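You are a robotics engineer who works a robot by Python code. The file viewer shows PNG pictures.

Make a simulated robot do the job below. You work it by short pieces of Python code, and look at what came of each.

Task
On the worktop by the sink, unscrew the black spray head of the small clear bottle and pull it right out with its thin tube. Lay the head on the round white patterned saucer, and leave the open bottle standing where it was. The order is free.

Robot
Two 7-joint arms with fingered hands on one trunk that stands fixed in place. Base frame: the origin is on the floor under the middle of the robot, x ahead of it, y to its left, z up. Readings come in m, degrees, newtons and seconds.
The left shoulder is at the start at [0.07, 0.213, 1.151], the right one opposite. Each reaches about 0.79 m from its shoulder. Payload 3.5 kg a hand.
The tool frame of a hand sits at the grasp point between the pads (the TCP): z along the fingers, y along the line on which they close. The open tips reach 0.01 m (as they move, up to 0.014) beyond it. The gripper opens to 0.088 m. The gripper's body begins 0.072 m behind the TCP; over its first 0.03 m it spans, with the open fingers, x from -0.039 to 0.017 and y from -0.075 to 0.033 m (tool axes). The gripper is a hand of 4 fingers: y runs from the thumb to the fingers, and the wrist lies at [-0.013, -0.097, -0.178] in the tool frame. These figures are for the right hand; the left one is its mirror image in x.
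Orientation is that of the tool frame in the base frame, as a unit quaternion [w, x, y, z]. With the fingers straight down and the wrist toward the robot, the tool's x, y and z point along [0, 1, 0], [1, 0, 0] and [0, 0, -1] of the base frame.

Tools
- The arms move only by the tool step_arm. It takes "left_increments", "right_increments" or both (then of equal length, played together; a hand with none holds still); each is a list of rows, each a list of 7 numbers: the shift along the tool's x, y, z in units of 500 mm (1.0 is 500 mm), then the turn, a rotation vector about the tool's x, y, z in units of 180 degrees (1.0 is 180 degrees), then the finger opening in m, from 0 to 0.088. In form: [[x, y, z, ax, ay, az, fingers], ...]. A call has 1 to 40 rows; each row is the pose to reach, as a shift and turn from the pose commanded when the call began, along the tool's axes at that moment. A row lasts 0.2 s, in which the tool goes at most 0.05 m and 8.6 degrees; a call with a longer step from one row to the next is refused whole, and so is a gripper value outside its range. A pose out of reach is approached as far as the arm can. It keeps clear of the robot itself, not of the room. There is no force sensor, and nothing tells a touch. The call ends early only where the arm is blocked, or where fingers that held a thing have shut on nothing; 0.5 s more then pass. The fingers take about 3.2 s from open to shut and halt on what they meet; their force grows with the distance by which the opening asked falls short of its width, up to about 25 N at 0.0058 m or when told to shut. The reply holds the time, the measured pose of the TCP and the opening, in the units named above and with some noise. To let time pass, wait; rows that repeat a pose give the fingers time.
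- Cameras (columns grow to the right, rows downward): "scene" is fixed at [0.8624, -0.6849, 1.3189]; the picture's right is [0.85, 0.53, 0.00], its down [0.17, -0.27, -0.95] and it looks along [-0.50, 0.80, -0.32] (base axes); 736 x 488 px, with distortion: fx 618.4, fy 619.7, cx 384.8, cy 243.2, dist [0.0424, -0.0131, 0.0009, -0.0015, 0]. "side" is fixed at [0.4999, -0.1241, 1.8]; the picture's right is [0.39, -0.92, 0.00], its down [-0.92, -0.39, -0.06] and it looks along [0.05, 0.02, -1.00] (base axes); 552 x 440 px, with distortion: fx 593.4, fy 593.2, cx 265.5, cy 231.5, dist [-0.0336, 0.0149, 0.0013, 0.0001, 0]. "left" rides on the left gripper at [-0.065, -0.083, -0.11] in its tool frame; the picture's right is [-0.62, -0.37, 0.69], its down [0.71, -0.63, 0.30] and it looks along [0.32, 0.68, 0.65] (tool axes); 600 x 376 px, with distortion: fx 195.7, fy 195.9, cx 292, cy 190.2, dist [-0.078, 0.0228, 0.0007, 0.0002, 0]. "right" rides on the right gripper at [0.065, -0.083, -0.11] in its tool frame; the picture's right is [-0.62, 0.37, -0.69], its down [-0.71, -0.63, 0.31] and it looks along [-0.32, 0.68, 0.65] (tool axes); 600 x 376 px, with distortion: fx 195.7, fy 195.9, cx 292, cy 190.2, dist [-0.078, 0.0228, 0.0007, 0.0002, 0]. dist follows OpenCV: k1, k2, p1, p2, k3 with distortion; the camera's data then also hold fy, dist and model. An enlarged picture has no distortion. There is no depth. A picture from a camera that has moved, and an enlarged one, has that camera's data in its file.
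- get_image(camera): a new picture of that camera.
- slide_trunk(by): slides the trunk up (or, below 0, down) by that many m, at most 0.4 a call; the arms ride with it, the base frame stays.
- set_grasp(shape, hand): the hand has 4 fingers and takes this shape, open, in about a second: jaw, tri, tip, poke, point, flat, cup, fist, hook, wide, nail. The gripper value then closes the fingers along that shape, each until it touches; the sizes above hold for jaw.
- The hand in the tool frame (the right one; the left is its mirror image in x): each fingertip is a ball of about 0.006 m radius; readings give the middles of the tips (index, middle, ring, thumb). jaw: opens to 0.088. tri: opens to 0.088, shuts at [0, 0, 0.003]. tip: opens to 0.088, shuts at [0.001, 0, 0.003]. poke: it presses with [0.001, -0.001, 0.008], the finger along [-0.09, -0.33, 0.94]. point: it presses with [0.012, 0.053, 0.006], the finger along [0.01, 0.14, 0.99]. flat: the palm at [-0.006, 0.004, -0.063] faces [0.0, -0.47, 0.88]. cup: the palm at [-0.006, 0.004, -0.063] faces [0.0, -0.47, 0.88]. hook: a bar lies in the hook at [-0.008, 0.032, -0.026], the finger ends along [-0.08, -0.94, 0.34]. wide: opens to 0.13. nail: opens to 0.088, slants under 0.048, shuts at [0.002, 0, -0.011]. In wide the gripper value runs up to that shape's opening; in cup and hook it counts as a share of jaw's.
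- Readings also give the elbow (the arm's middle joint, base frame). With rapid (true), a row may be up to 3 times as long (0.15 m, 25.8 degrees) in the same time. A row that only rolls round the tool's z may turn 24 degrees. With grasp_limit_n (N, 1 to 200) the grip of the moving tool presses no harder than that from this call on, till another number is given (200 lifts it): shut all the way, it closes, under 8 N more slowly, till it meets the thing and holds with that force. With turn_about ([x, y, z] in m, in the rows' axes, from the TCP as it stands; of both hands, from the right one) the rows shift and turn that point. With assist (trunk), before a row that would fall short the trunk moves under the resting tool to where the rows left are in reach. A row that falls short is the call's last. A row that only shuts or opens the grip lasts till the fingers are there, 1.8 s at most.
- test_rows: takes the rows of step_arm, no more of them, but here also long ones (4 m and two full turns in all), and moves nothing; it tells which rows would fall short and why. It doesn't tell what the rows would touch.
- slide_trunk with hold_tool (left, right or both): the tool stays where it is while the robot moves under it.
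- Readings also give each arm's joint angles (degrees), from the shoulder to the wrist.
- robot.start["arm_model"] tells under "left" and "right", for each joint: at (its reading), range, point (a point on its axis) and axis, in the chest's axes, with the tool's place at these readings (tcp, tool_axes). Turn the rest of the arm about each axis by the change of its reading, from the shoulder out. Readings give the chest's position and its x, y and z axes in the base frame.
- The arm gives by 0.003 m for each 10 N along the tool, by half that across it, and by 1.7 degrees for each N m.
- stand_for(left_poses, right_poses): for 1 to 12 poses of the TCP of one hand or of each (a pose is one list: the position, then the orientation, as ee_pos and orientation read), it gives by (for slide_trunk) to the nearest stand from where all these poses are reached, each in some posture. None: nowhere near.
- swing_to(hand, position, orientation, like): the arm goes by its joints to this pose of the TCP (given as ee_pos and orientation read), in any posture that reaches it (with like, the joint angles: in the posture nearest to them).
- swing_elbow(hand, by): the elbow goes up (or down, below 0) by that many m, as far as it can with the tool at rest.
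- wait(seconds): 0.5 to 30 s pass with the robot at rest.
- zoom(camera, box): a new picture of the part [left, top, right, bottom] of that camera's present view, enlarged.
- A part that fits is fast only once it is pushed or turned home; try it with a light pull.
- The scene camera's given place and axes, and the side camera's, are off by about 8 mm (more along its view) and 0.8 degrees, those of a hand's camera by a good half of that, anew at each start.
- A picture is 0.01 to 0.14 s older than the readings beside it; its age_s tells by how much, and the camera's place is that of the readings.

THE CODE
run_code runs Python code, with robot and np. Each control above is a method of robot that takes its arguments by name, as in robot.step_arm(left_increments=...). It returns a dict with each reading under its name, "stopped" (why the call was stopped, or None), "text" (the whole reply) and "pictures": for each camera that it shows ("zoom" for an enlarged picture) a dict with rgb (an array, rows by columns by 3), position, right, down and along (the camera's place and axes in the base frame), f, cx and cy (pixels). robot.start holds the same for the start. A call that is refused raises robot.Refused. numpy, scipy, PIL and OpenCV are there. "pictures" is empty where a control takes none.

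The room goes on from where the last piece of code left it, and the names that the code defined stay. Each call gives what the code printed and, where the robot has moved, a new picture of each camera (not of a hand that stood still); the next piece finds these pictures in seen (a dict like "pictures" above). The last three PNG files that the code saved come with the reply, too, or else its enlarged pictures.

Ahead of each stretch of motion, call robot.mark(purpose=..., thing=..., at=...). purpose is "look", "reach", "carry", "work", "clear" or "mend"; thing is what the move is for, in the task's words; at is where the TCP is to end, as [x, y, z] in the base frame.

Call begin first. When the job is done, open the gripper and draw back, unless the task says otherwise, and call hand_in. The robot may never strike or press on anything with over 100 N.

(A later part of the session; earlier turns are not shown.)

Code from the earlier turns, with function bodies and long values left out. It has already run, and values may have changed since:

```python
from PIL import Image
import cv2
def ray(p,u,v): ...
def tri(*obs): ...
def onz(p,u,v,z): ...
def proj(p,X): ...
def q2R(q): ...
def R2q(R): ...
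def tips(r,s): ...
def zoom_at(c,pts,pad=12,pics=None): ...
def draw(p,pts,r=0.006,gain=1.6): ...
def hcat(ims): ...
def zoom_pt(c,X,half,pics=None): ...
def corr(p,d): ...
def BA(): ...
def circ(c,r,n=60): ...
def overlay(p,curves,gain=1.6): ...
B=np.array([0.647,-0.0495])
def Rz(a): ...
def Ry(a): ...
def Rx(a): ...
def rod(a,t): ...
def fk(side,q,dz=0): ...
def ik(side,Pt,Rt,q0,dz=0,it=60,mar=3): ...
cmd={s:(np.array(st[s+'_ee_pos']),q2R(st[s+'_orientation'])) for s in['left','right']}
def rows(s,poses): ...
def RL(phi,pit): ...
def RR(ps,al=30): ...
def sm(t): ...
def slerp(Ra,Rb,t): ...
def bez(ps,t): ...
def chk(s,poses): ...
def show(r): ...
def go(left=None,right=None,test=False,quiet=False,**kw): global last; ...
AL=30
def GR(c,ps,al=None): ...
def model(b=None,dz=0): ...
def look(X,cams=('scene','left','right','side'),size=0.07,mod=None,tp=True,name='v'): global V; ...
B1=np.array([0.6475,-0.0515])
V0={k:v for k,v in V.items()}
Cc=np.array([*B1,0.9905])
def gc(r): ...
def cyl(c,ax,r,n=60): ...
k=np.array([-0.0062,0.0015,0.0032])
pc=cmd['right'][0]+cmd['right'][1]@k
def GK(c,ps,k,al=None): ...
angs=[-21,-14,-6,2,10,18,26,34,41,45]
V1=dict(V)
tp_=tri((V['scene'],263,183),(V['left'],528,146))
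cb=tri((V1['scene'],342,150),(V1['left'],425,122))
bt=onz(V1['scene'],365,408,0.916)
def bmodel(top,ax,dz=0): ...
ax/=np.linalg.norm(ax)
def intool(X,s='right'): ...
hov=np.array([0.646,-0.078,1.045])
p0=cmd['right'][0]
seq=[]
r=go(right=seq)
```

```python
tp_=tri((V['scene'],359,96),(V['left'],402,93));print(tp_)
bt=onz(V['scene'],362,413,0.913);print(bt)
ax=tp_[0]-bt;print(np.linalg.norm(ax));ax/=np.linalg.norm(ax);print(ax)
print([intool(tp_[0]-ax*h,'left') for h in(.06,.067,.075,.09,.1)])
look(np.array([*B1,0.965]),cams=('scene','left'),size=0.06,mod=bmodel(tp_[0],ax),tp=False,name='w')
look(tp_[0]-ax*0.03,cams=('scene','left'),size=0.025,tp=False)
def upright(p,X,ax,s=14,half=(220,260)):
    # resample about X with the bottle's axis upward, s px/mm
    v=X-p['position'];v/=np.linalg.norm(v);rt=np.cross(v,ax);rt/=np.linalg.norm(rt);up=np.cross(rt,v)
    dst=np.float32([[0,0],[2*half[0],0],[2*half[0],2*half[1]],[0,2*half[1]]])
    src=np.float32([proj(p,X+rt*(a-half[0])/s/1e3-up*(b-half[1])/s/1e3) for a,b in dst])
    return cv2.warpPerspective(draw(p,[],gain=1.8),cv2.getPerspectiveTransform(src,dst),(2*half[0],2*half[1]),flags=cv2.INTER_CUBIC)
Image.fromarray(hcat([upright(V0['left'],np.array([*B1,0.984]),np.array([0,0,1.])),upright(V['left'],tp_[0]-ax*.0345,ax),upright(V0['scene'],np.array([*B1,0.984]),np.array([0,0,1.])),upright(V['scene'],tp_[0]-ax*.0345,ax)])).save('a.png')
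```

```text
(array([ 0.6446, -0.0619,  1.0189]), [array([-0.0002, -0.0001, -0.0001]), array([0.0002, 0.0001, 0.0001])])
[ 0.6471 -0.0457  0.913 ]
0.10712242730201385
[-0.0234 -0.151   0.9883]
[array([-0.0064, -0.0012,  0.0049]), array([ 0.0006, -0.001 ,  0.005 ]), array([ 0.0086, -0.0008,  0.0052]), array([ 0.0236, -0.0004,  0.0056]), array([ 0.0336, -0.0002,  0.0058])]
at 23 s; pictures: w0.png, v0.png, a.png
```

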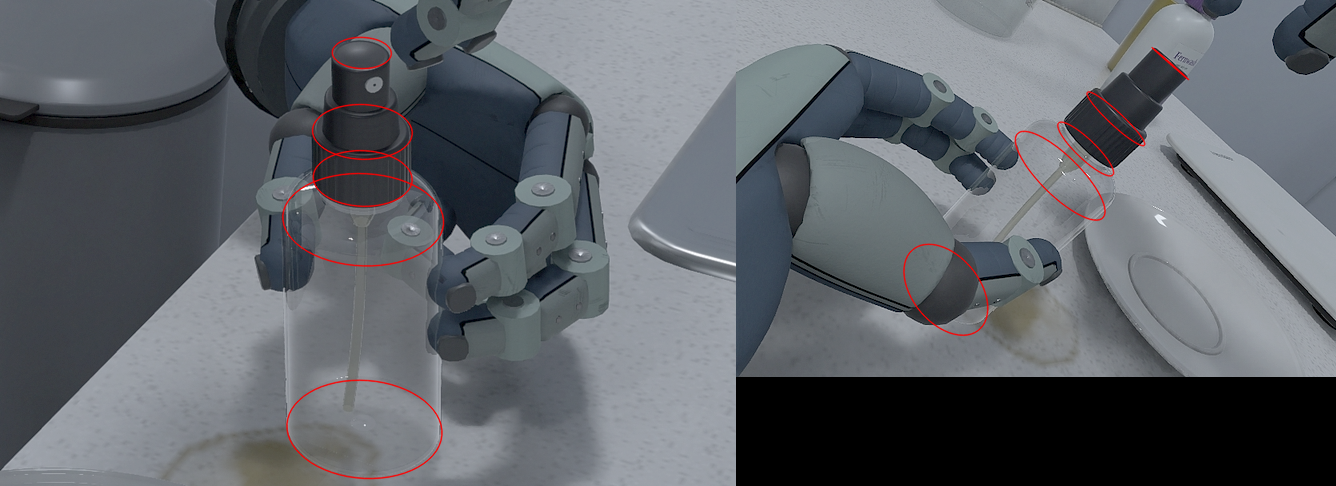

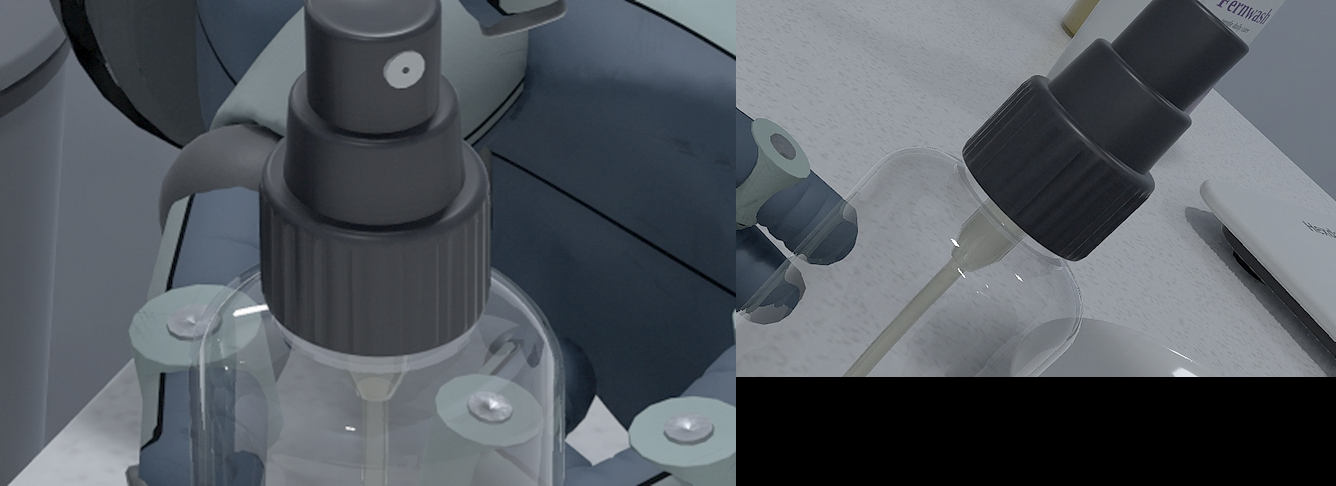

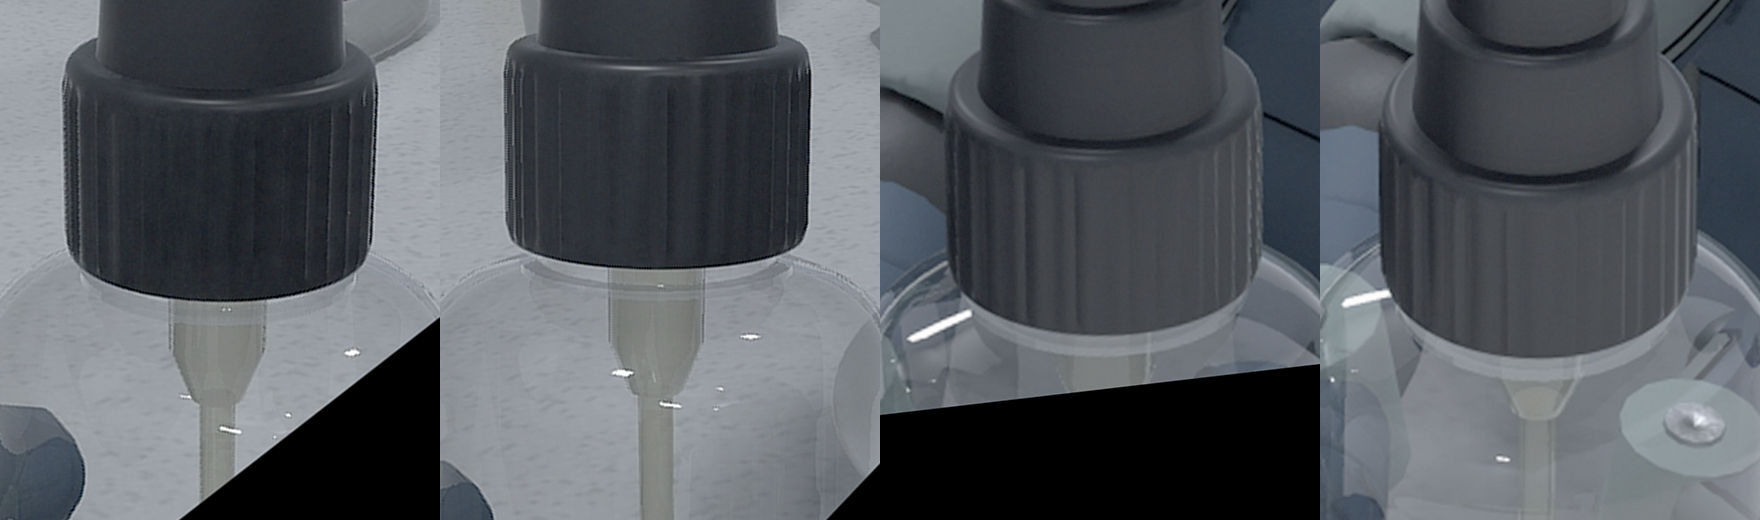

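```python
offL=np.array([0.0019,0,-0.0012])
GL2=np.array([0.647,-0.0475,0.9595])
robot.mark(purpose='mend',thing='small clear bottle',at=[float(v) for v in GL2])
Lq=[(np.array([0.647,-0.047,0.9545]),10,0),(np.array([0.647,-0.047,0.9545]),8.5,0),(np.array([0.647,-0.0471,0.9538]),6.5,0),(np.array([0.647,-0.0472,0.9528]),5,0),
(np.array([0.647,-0.0472,0.9528]),5,0.048),(np.array([0.647,-0.0473,0.956]),4.5,0.048),(GL2,4,0.048)]
seq=[(p+offL,RL(-88,pt),g) for p,pt,g in Lq]
print(go(left=seq,test=True))
r=go(left=seq)
look(np.array([*B1,0.965]),cams=('scene','left'),size=0.06,mod=model(B),tp=True,name='w')
for ps in(-30,-35,-40):print(ps,go(right=[(*GR(Cc,a,0),.04) for a in[ps,0,40,70,75,80,85,40,0,ps]],test=True).split('\n')[0])
```

```text
every row is in reach
left fingertips at the last pose, as now bent (base frame): [[0.666, -0.05, 0.966], [0.667, -0.048, 0.952], [0.641, 0.01, 0.943], [0.625, -0.05, 0.959]]
stopped None clock 25.8
left [0.6477, -0.0459, 0.9594] err mm [-1.2  1.6  1.1] deg [ 0.36 -0.06 -0.05] w 0.0472 [[-0.007, 0.0292, 0.0036], [0.0075, 0.0297, 0.0028], [0.0203, -0.0059, -0.0465], [0.0008, -0.0307, 0.0021]] [77.2, 22.9, 67.1, 68.1, -27.0, -3.6, -4.1]
right [0.646, -0.0776, 1.0459] err mm [0.  0.4 0.9] deg [ 0.06 -0.1  -0.16] w 0.0435 [[0.0073, 0.0282, 0.0022], [-0.008, 0.0295, 0.0032], [-0.0208, -0.0061, -0.0467], [-0.0004, -0.0287, 0.003]] [134.9, -17.6, 15.0, 69.5, 30.5, -32.1, 24.9]
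-30 every row is in reach
-35 every row is in reach
-40 every row is in reach
at 26 s; pictures: scene, left, side, w0.png
```

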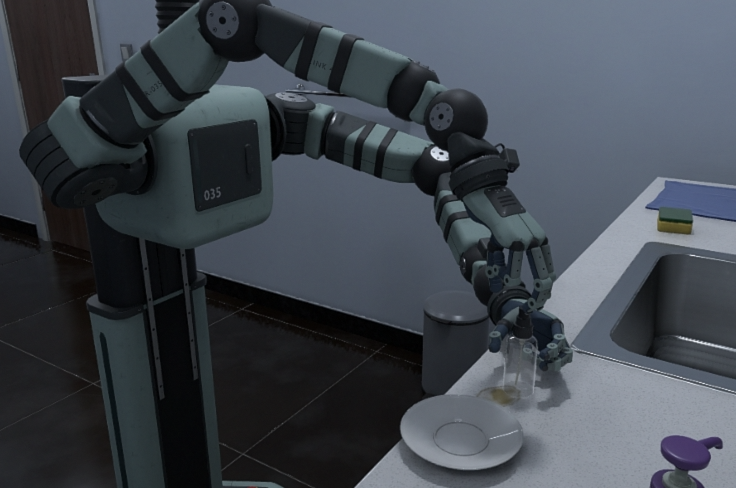

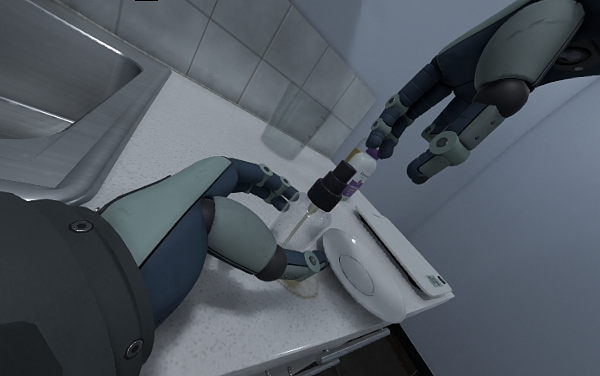

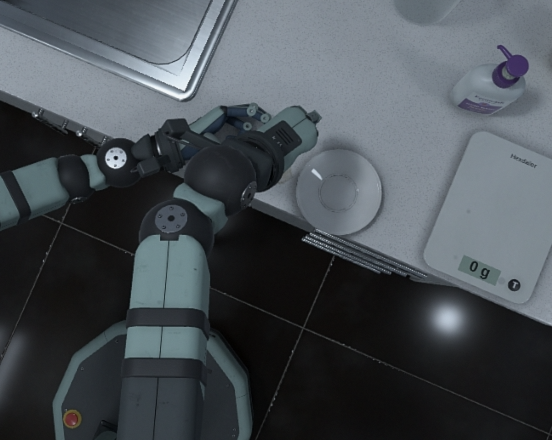

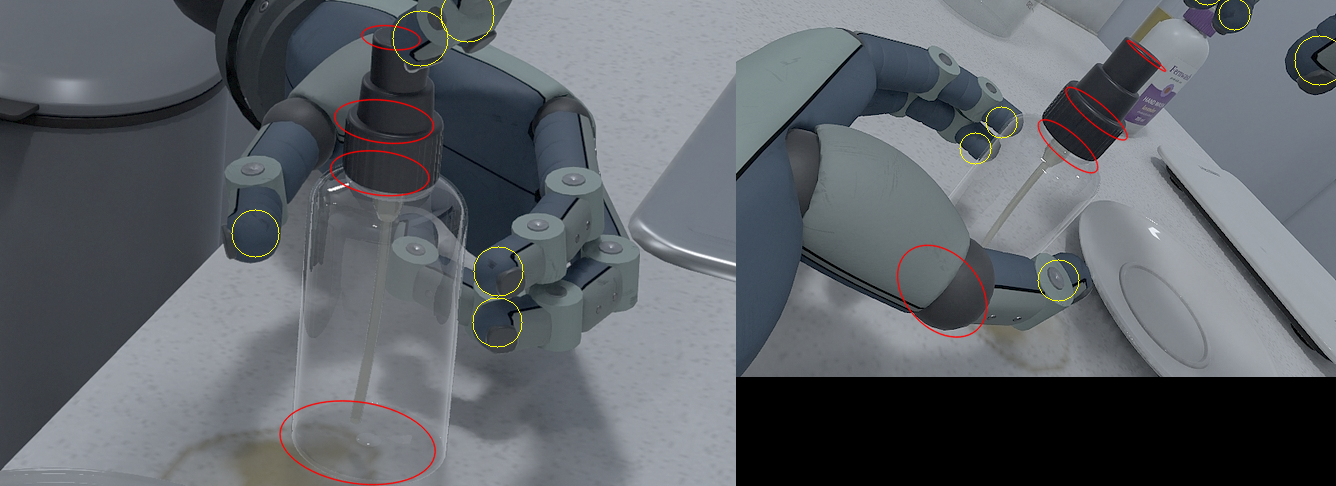

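```python
cb=tri((V['scene'],390,172),(V['left'],333,139));print(cb)
B2=cb[0][:2]
GL2=np.array([B2[0],B2[1]+0.0012,0.9595]);offL=np.array([0.0012,-0.0012,-0.0011])
robot.mark(purpose='reach',thing='small clear bottle',at=[float(v) for v in GL2])
gs=[.045,.04,.035,.03,.028,.028,.028]
Ls=[(GL2+offL,RL(-88,4),g) for g in gs]
p0=cmd['right'][0];h2=np.array([*B2,1.04])
Rs=[(p0+(h2-p0)*sm(t),RR(-25-10*sm(t),0),0.045-0.005*sm(t)) for t in np.linspace(0,1,8)[1:]]
print(go(Ls,Rs,test=True))
r=go(Ls,Rs)
look(np.array([*B2,0.965]),cams=('scene','left'),size=0.06,mod=model(B2),tp=True,name='w')
look(np.array([*B2,1.0]),cams=('scene','left'),size=0.025,mod=model(B2)[:3],tp=False)
```

```text
(array([ 0.6495, -0.0504,  0.9845]), [array([0.0003, 0.0002, 0.0002]), array([-0.0003, -0.0002, -0.0002])])
every row is in reach
left fingertips at the last pose, as now bent (base frame): [[0.678, -0.052, 0.967], [0.679, -0.051, 0.953], [0.641, -0.001, 0.942], [0.618, -0.053, 0.959]]
right fingertips at the last pose, as now bent (base frame): [[0.676, -0.06, 1.038], [0.668, -0.073, 1.038], [0.632, -0.063, 1.088], [0.625, -0.033, 1.038]]
stopped None clock 28.5
left [0.6493, -0.0489, 0.9597] err mm [-1.4  1.5  1.3] deg [ 0.36 -0.06 -0.05] w 0.0299 [[-0.0074, 0.0204, 0.0026], [0.0071, 0.0217, 0.0031], [0.0202, -0.0052, -0.0538], [0.0005, -0.021, 0.002]] [77.2, 22.4, 67.2, 67.6, -26.8, -3.6, -3.9]
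right [0.6495, -0.0478, 1.0424] err mm [0.  2.6 2.4] deg [ 0.26 -0.25  0.28] w 0.0412 [[0.0073, 0.0262, 0.0028], [-0.0074, 0.0269, 0.003], [-0.0208, -0.0061, -0.0467], [0.0001, -0.0265, 0.0028]] [120.9, -20.0, 31.5, 43.6, 64.7, -31.6, 7.3]
at 29 s; pictures: scene, right, left, side, w0.png, v0.png
```

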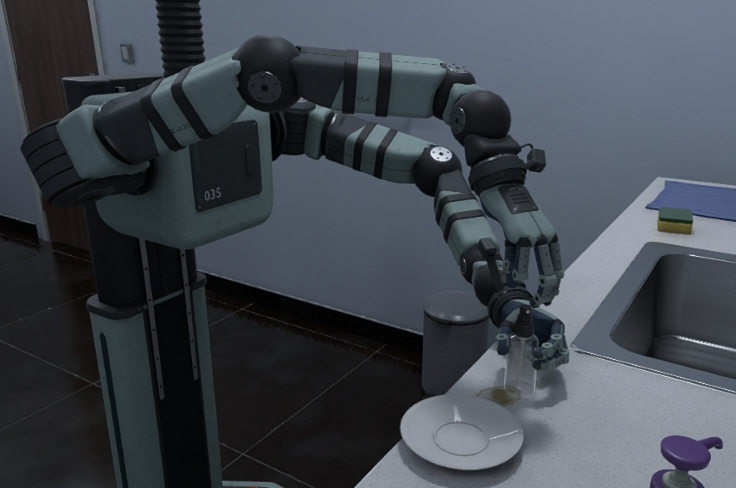

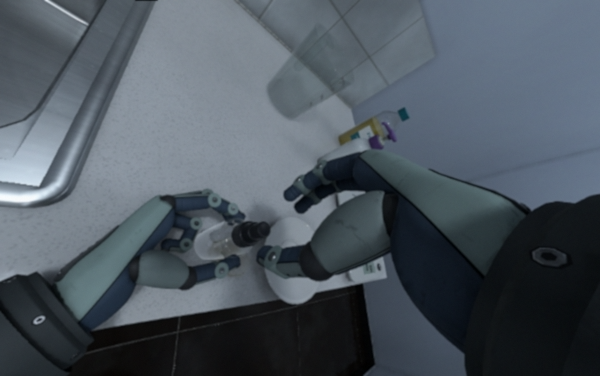

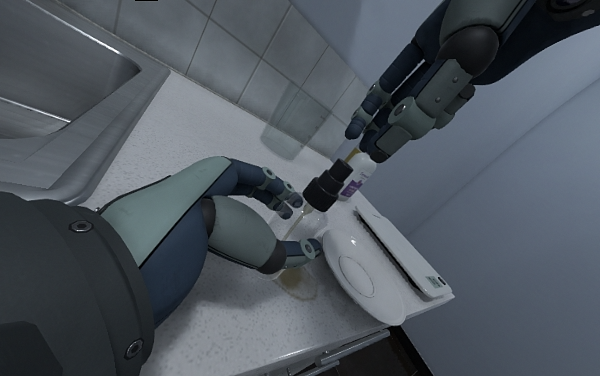

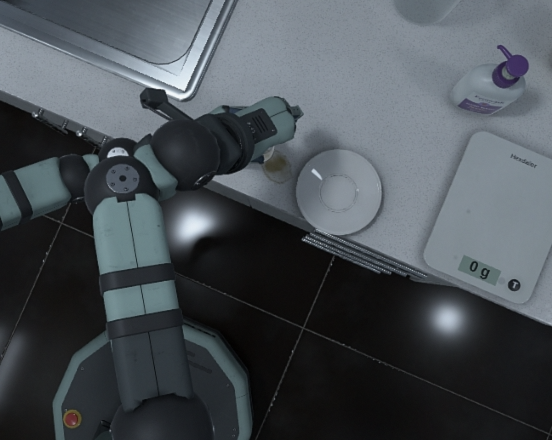

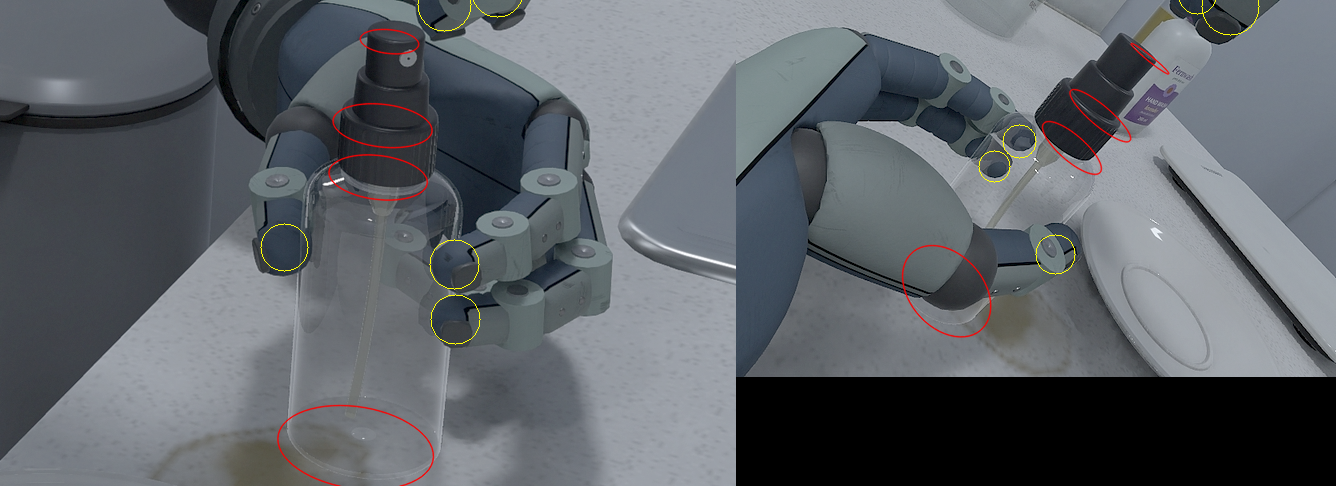

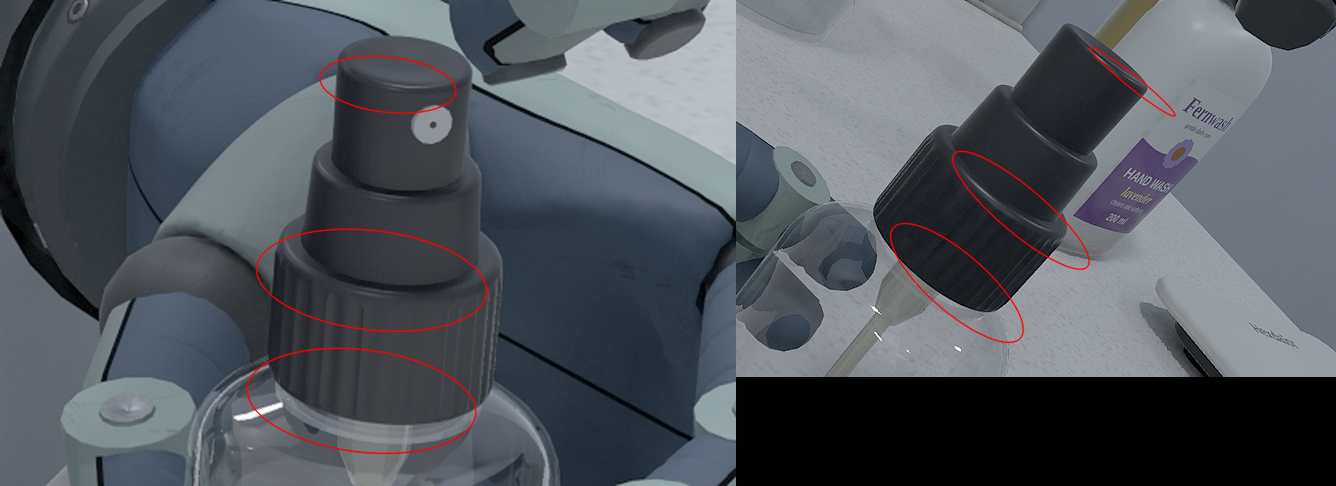

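```python
tp_=tri((V['scene'],404,63),(V['left'],368,60));cb=tri((V['scene'],382,371),(V['left'],204,256));print(tp_,cb,intool(cb[0],'left'))
Vref=dict(V)
Cc=cb[0]+(tp_[0]-cb[0])*0.18;B2=Cc[:2].copy();print(Cc)
off=np.array([0.0003,-0.002,-0.002])
robot.mark(purpose='reach',thing='black spray head',at=[float(v) for v in GR(Cc,-35,0)[0]])
p0=cmd['right'][0];p1,R1=GR(Cc+off-[0,0,0.001],-35,0)
r=go(right=[(p0+(p1-p0)*sm(t),R1,0.04-0.008*t) for t in np.linspace(0,1,6)[1:]])
print(gc(r),tips(r,'right'))
look(Cc,size=0.04,mod=model(B2)[:3])
```

```text
(array([ 0.6493, -0.0443,  1.0185]), [array([-0.0003, -0.0002, -0.0003]), array([0.0003, 0.0002, 0.0003])]) (array([ 0.6504, -0.0462,  0.9852]), [array([-0.0003, -0.0002, -0.0002]), array([0.0003, 0.0002, 0.0002])]) [-0.0252  0.0012 -0.0046]
[ 0.6502 -0.0459  0.9912]
stopped None clock 30.5
left [0.6493, -0.0491, 0.9597] err mm [-1.4  1.3  1.3] deg [ 0.36 -0.06 -0.05] w 0.0301 [[-0.0074, 0.0204, 0.0026], [0.0076, 0.0232, 0.0024], [0.0218, -0.0028, -0.0551], [0.0002, -0.0209, 0.003]] [77.2, 22.4, 67.2, 67.6, -26.8, -3.6, -3.9]
right [0.6497, -0.0461, 0.9943] err mm [-0.8  1.8  3.1] deg [ 0.11 -0.2   0.28] w 0.0325 [[0.0068, 0.0214, 0.0043], [-0.0078, 0.0216, 0.0026], [-0.0208, -0.0061, -0.0467], [-0.0001, -0.0232, 0.0023]] [116.7, -19.0, 33.2, 47.3, 62.6, -24.9, 11.7]
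[ 0.6497 -0.0461  0.9913] [[ 0.6712 -0.0527  0.9901]
 [ 0.663  -0.0648  0.9917]
 [ 0.6327 -0.0598  1.0409]
 [ 0.6306 -0.033   0.992 ]]
at 30 s; pictures: scene, right, side, v0.png, v1.png
```

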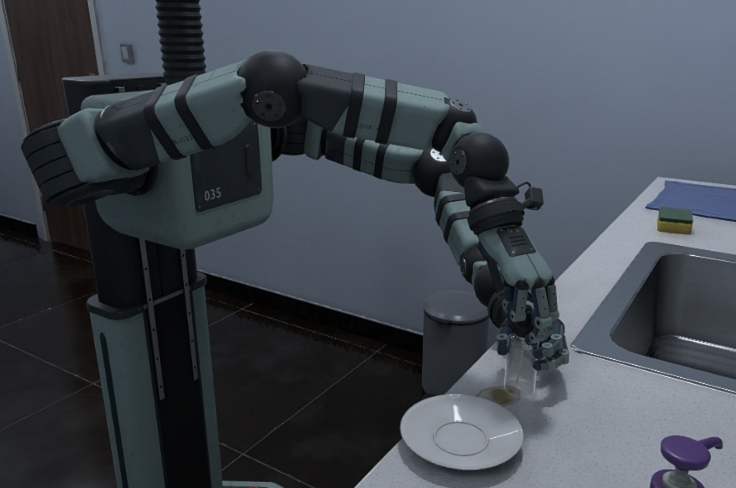

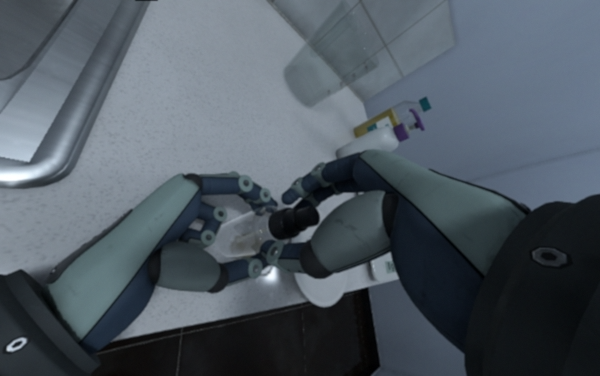

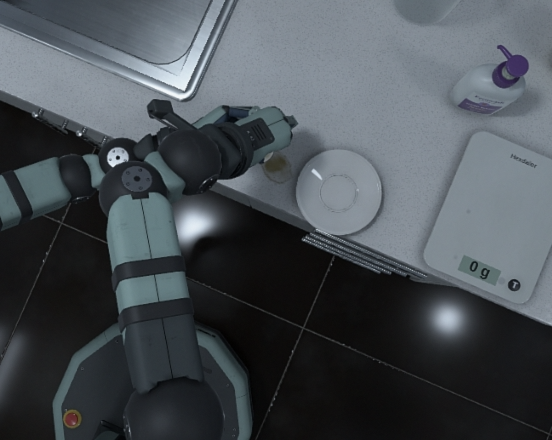

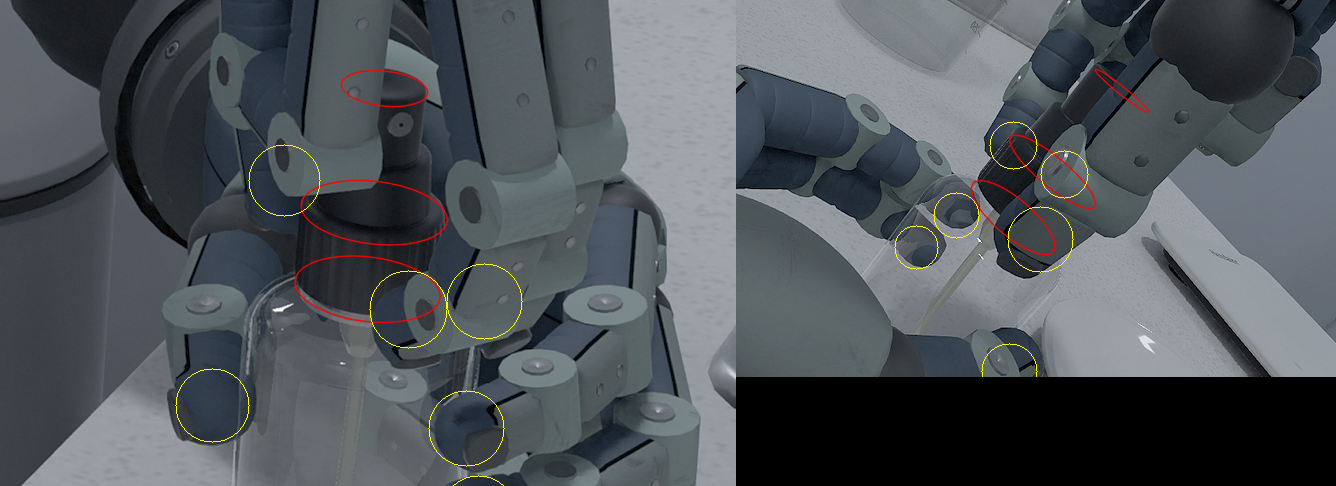

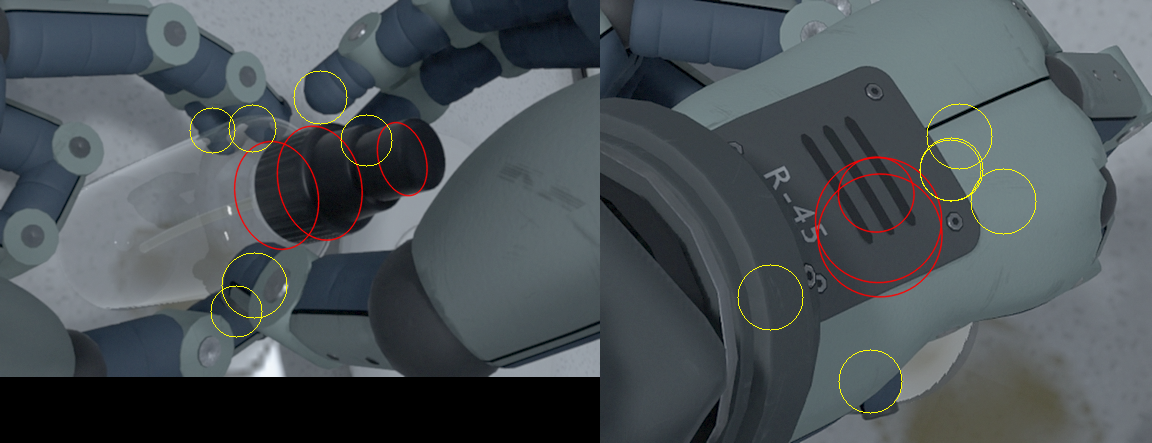

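```python
off=np.array([0.0008,-0.0018,-0.0032]);GW=0.017
robot.mark(purpose='work',thing='black spray head',at=[float(v) for v in GR(Cc,80,0)[0]])
seq=[(*GR(Cc+off,-35,0),0.027),(*GR(Cc+off,-35,0),GW)]+[(*GR(Cc+off+[0,0,0.0004*(a+35)/55],a,0),GW) for a in[-33,-26,-16,-6,4,14,20]]
r=go(right=seq)
print(gc(r),tips(r,'right'))
look(Cc,size=0.04,mod=model(B2)[:3],tp=False)
```

```text
stopped None clock 33.2
left [0.6489, -0.0496, 0.9611] err mm [-1.8  0.8  2.7] deg [ 0.36 -0.06 -0.05] w 0.0299 [[-0.007, 0.0222, 0.0037], [0.0077, 0.0221, 0.003], [0.0218, -0.0028, -0.0551], [0.0008, -0.0205, 0.0018]] [77.3, 22.5, 67.2, 67.7, -26.6, -3.5, -3.8]
right [0.6513, -0.0473, 0.9937] err mm [0.3 0.4 2.3] deg [0.16 0.03 0.36] w 0.0184 [[0.0069, 0.0131, 0.0025], [-0.0083, 0.0151, 0.0022], [-0.0213, -0.0039, -0.0555], [0.0009, -0.0137, 0.0024]] [124.2, 4.2, 36.4, 72.9, 25.2, -15.1, -28.0]
[ 0.6513 -0.0473  0.9907] [[ 0.6612 -0.0363  0.9912]
 [ 0.6683 -0.0498  0.9915]
 [ 0.6551 -0.0688  1.0491]
 [ 0.6381 -0.0512  0.9913]]
at 33 s; pictures: scene, right, side, v0.png, v1.png
```

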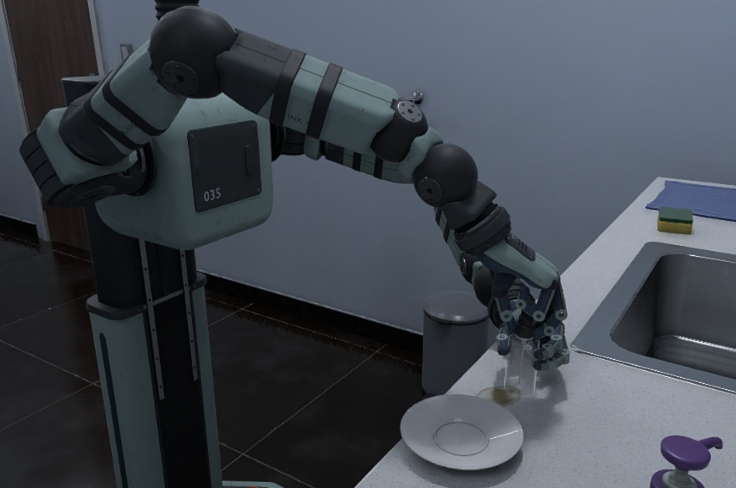

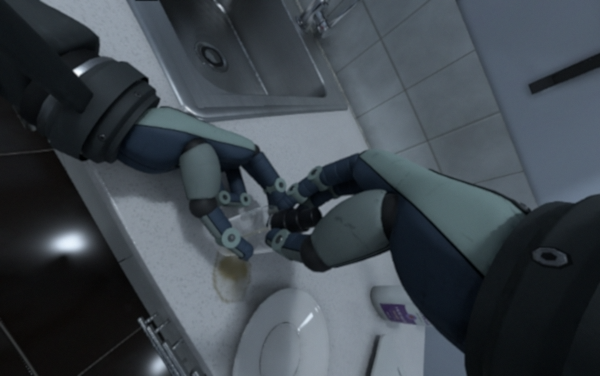

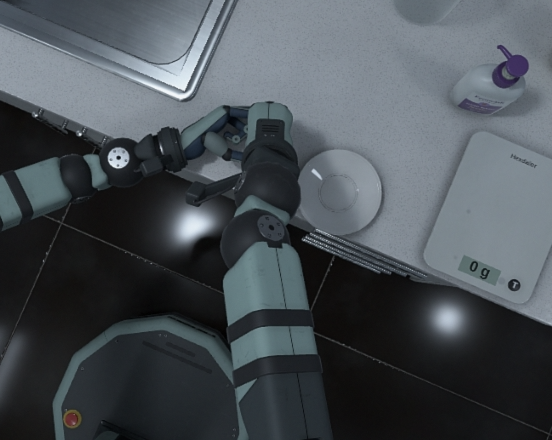

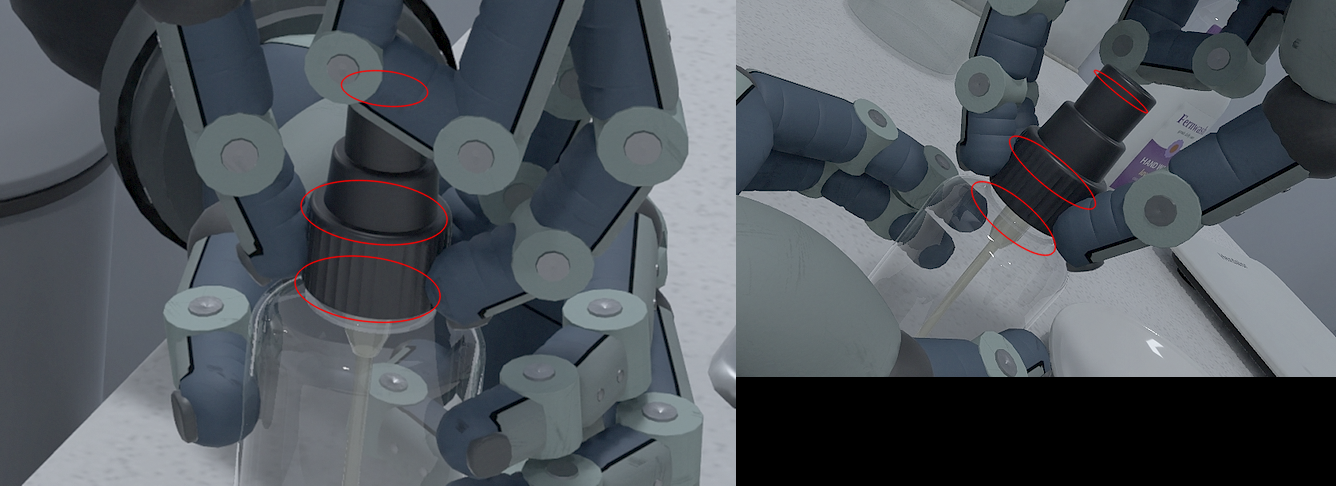

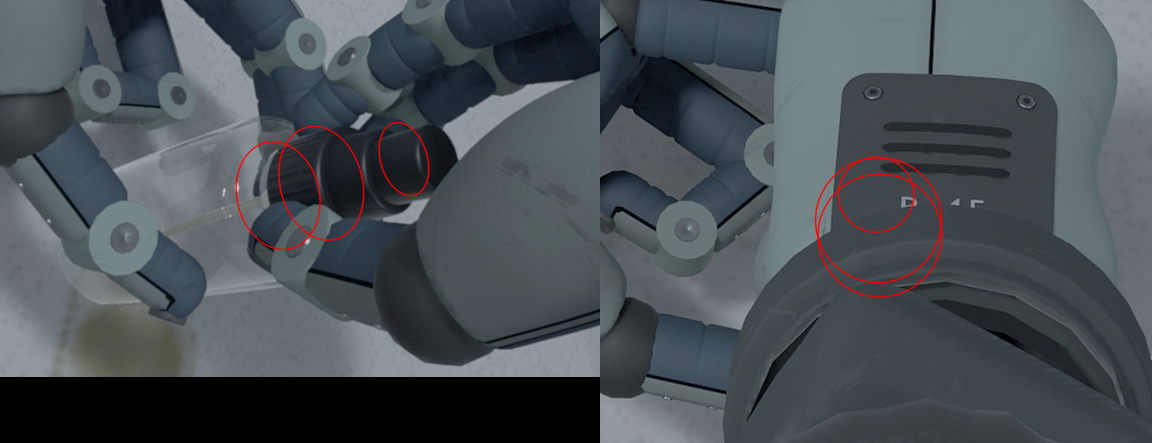

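```python
off2=np.array([0.0002,-0.0008,-0.0024])
o1=off+[0,0,0.0004]
seq=[(*GR(Cc+o1+(off2-o1)*(a-20)/60,a,0),GW) for a in[26,38,50,61,70,77,80]]
r=go(right=seq)
print(gc(r),tips(r,'right'))
look(Cc-[0,0,.025],cams=('scene','left'),size=0.06,mod=model(B2),tp=False,name='w')
def gap(name='a.png'):
    look(Cc,cams=('scene','left'),size=0.028,tp=False)
    X=np.array([*B2,0.985]);u=np.array([0,0,1.])
    Image.fromarray(hcat([upright(Vref['left'],X,u),upright(V['left'],X,u),upright(Vref['scene'],X,u),upright(V['scene'],X,u)])).save(name)
gap()
```

```text
stopped None clock 35.1
left [0.6487, -0.0492, 0.9611] err mm [-2.   1.2  2.7] deg [ 0.36 -0.06 -0.05] w 0.03 [[-0.0066, 0.0213, 0.0026], [0.0075, 0.022, 0.0031], [0.0218, -0.0028, -0.0551], [-0.0011, -0.0202, 0.0017]] [77.4, 22.5, 67.2, 67.8, -26.6, -3.5, -3.8]
right [0.6501, -0.0469, 0.9928] err mm [-0.3 -0.2  1. ] deg [ 0.1  -0.12 -0.21] w 0.0181 [[0.0086, 0.0132, 0.0027], [-0.0079, 0.0145, 0.0027], [-0.0213, -0.0039, -0.0555], [-0.0009, -0.0141, 0.0016]] [108.1, 4.4, 32.5, 38.7, -7.9, -61.8, -68.6]
[ 0.6501 -0.0469  0.9898] [[ 0.644  -0.0324  0.9901]
 [ 0.6605 -0.034   0.9901]
 [ 0.6703 -0.0546  1.0483]
 [ 0.6485 -0.0609  0.9912]]
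at 35 s; pictures: scene, right, side, w0.png, v0.png, a.png
```

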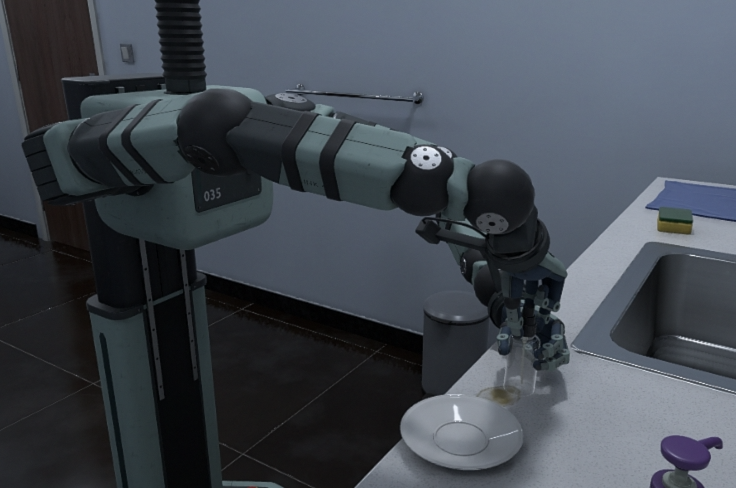

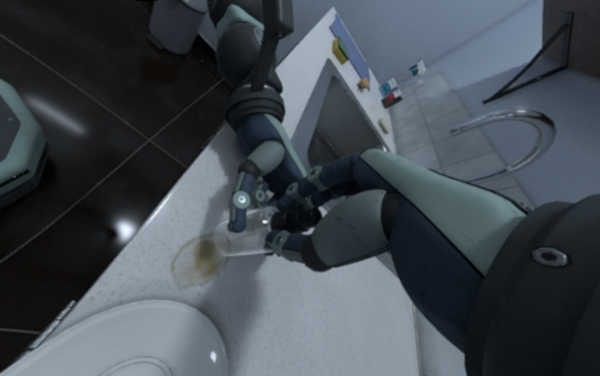

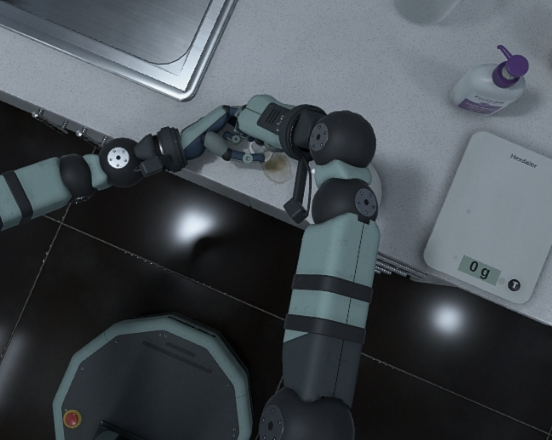

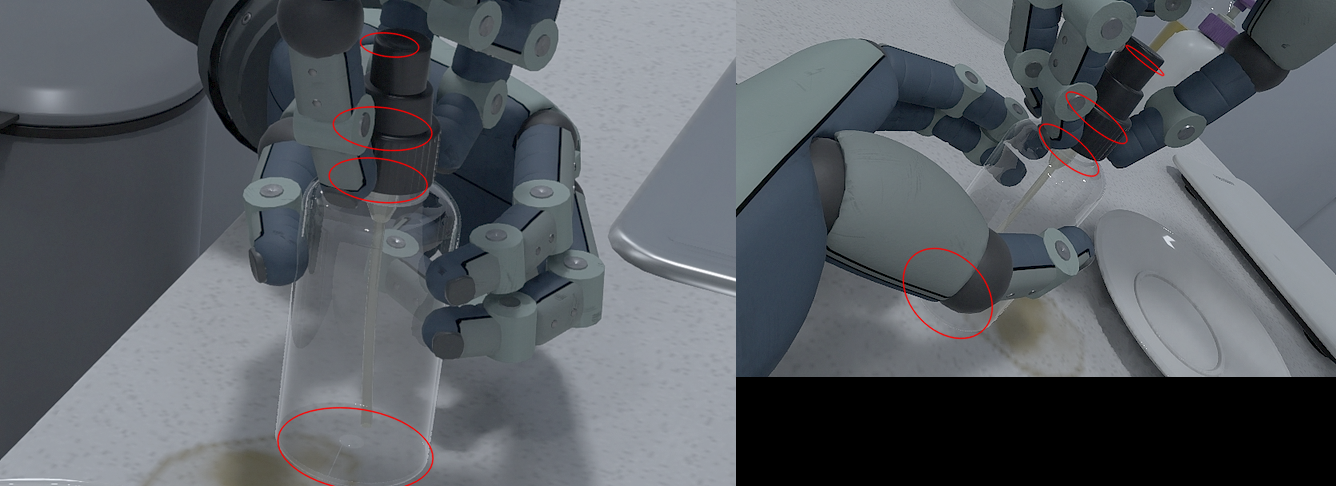

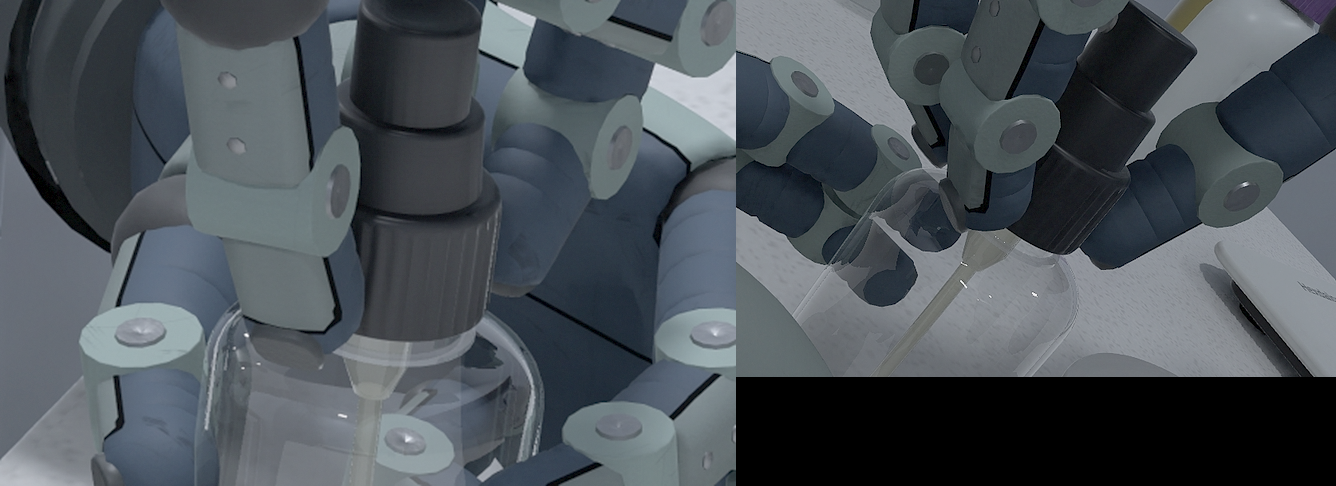

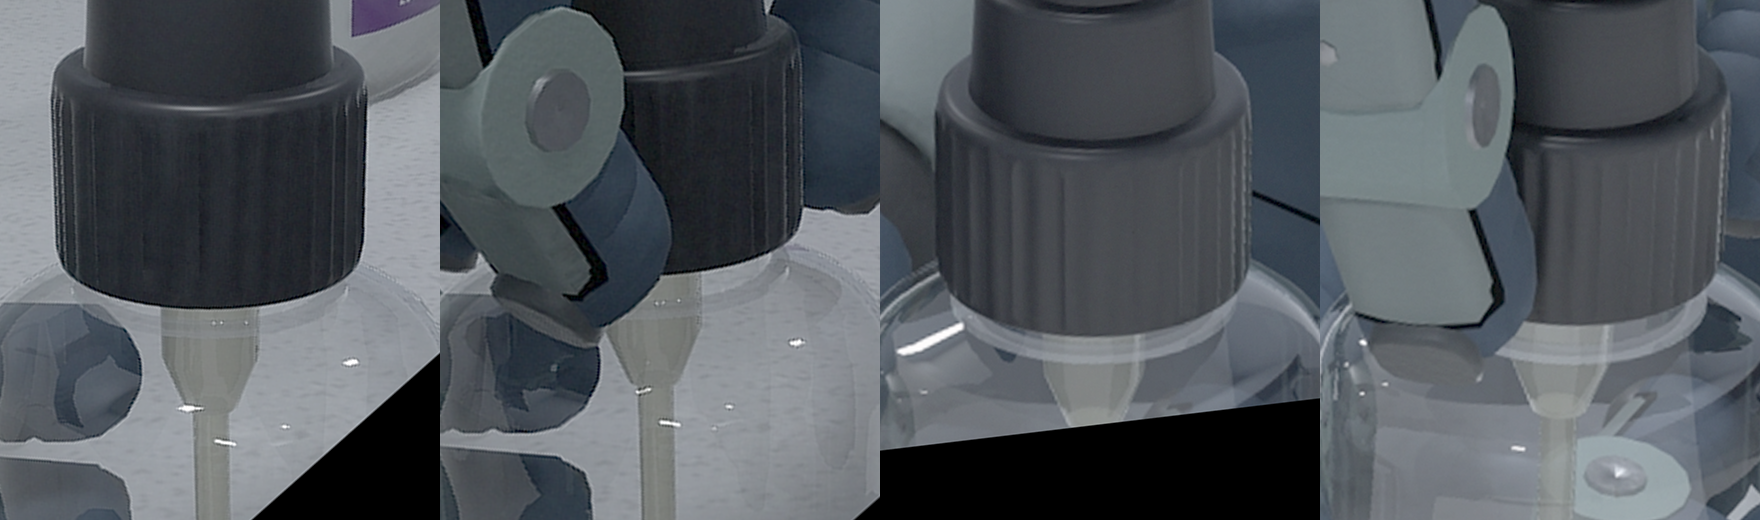

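```python
def offR(a):
    return np.array([np.interp(a,[-35,20,80],[0.0008,0.0002,0.0003]),np.interp(a,[-35,20,80],[-0.0018,-0.0005,0.0]),np.interp(a,[-35,20,80],[-0.0031,-0.003,-0.0022])])
def back(Cn,dL=None):
    c0=cmd['right'][0]+cmd['right'][1]@[0,0,0.003]-offR(80)
    seq=[(cmd['right'][0],cmd['right'][1],0.030)]
    for a in[76,64,46,26,6,-13,-28,-35]:
        t=(80-a)/115;seq.append((*GR(c0+(Cn-c0)*t+offR(a),a,0),0.034))
    L=None
    if dL is not None:
        p,R=cmd['left'];L=[(p+np.array(dL)*sm(i/4),R,0.028) for i in range(len(seq))]
    return go(left=L,right=seq)
robot.mark(purpose='work',thing='black spray head',at=[float(v) for v in GR(Cc,-35,0)[0]])
r=back(Cc+[0,0,0.0005],dL=[0,0,-0.0018])
print(gc(r))
look(Cc-[0,0,.025],cams=('scene','left'),size=0.06,mod=model(B2),tp=False,name='w')
gap()
```

```text
stopped None clock 38.2
left [0.6488, -0.0487, 0.9585] err mm [-1.9  1.7  1.9] deg [ 0.13 -0.29 -0.06] w 0.0299 [[-0.0071, 0.0211, 0.0031], [0.0068, 0.0214, 0.0034], [0.0218, -0.0028, -0.0551], [-0.002, -0.0218, 0.0025]] [76.9, 22.3, 67.2, 67.1, -27.1, -3.9, -4.0]
right [0.6498, -0.0463, 0.9928] err mm [-1.2  1.4  1.2] deg [ 0.   -0.26  0.03] w 0.0339 [[0.0073, 0.022, 0.0037], [-0.0074, 0.0215, 0.0028], [-0.0212, -0.0061, -0.0462], [0.0006, -0.0232, 0.0021]] [116.0, -19.4, 32.8, 45.8, 63.1, -25.2, 11.1]
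[ 0.6498 -0.0463  0.9898]
at 38 s; pictures: scene, right, side, w0.png, v0.png, a.png
```

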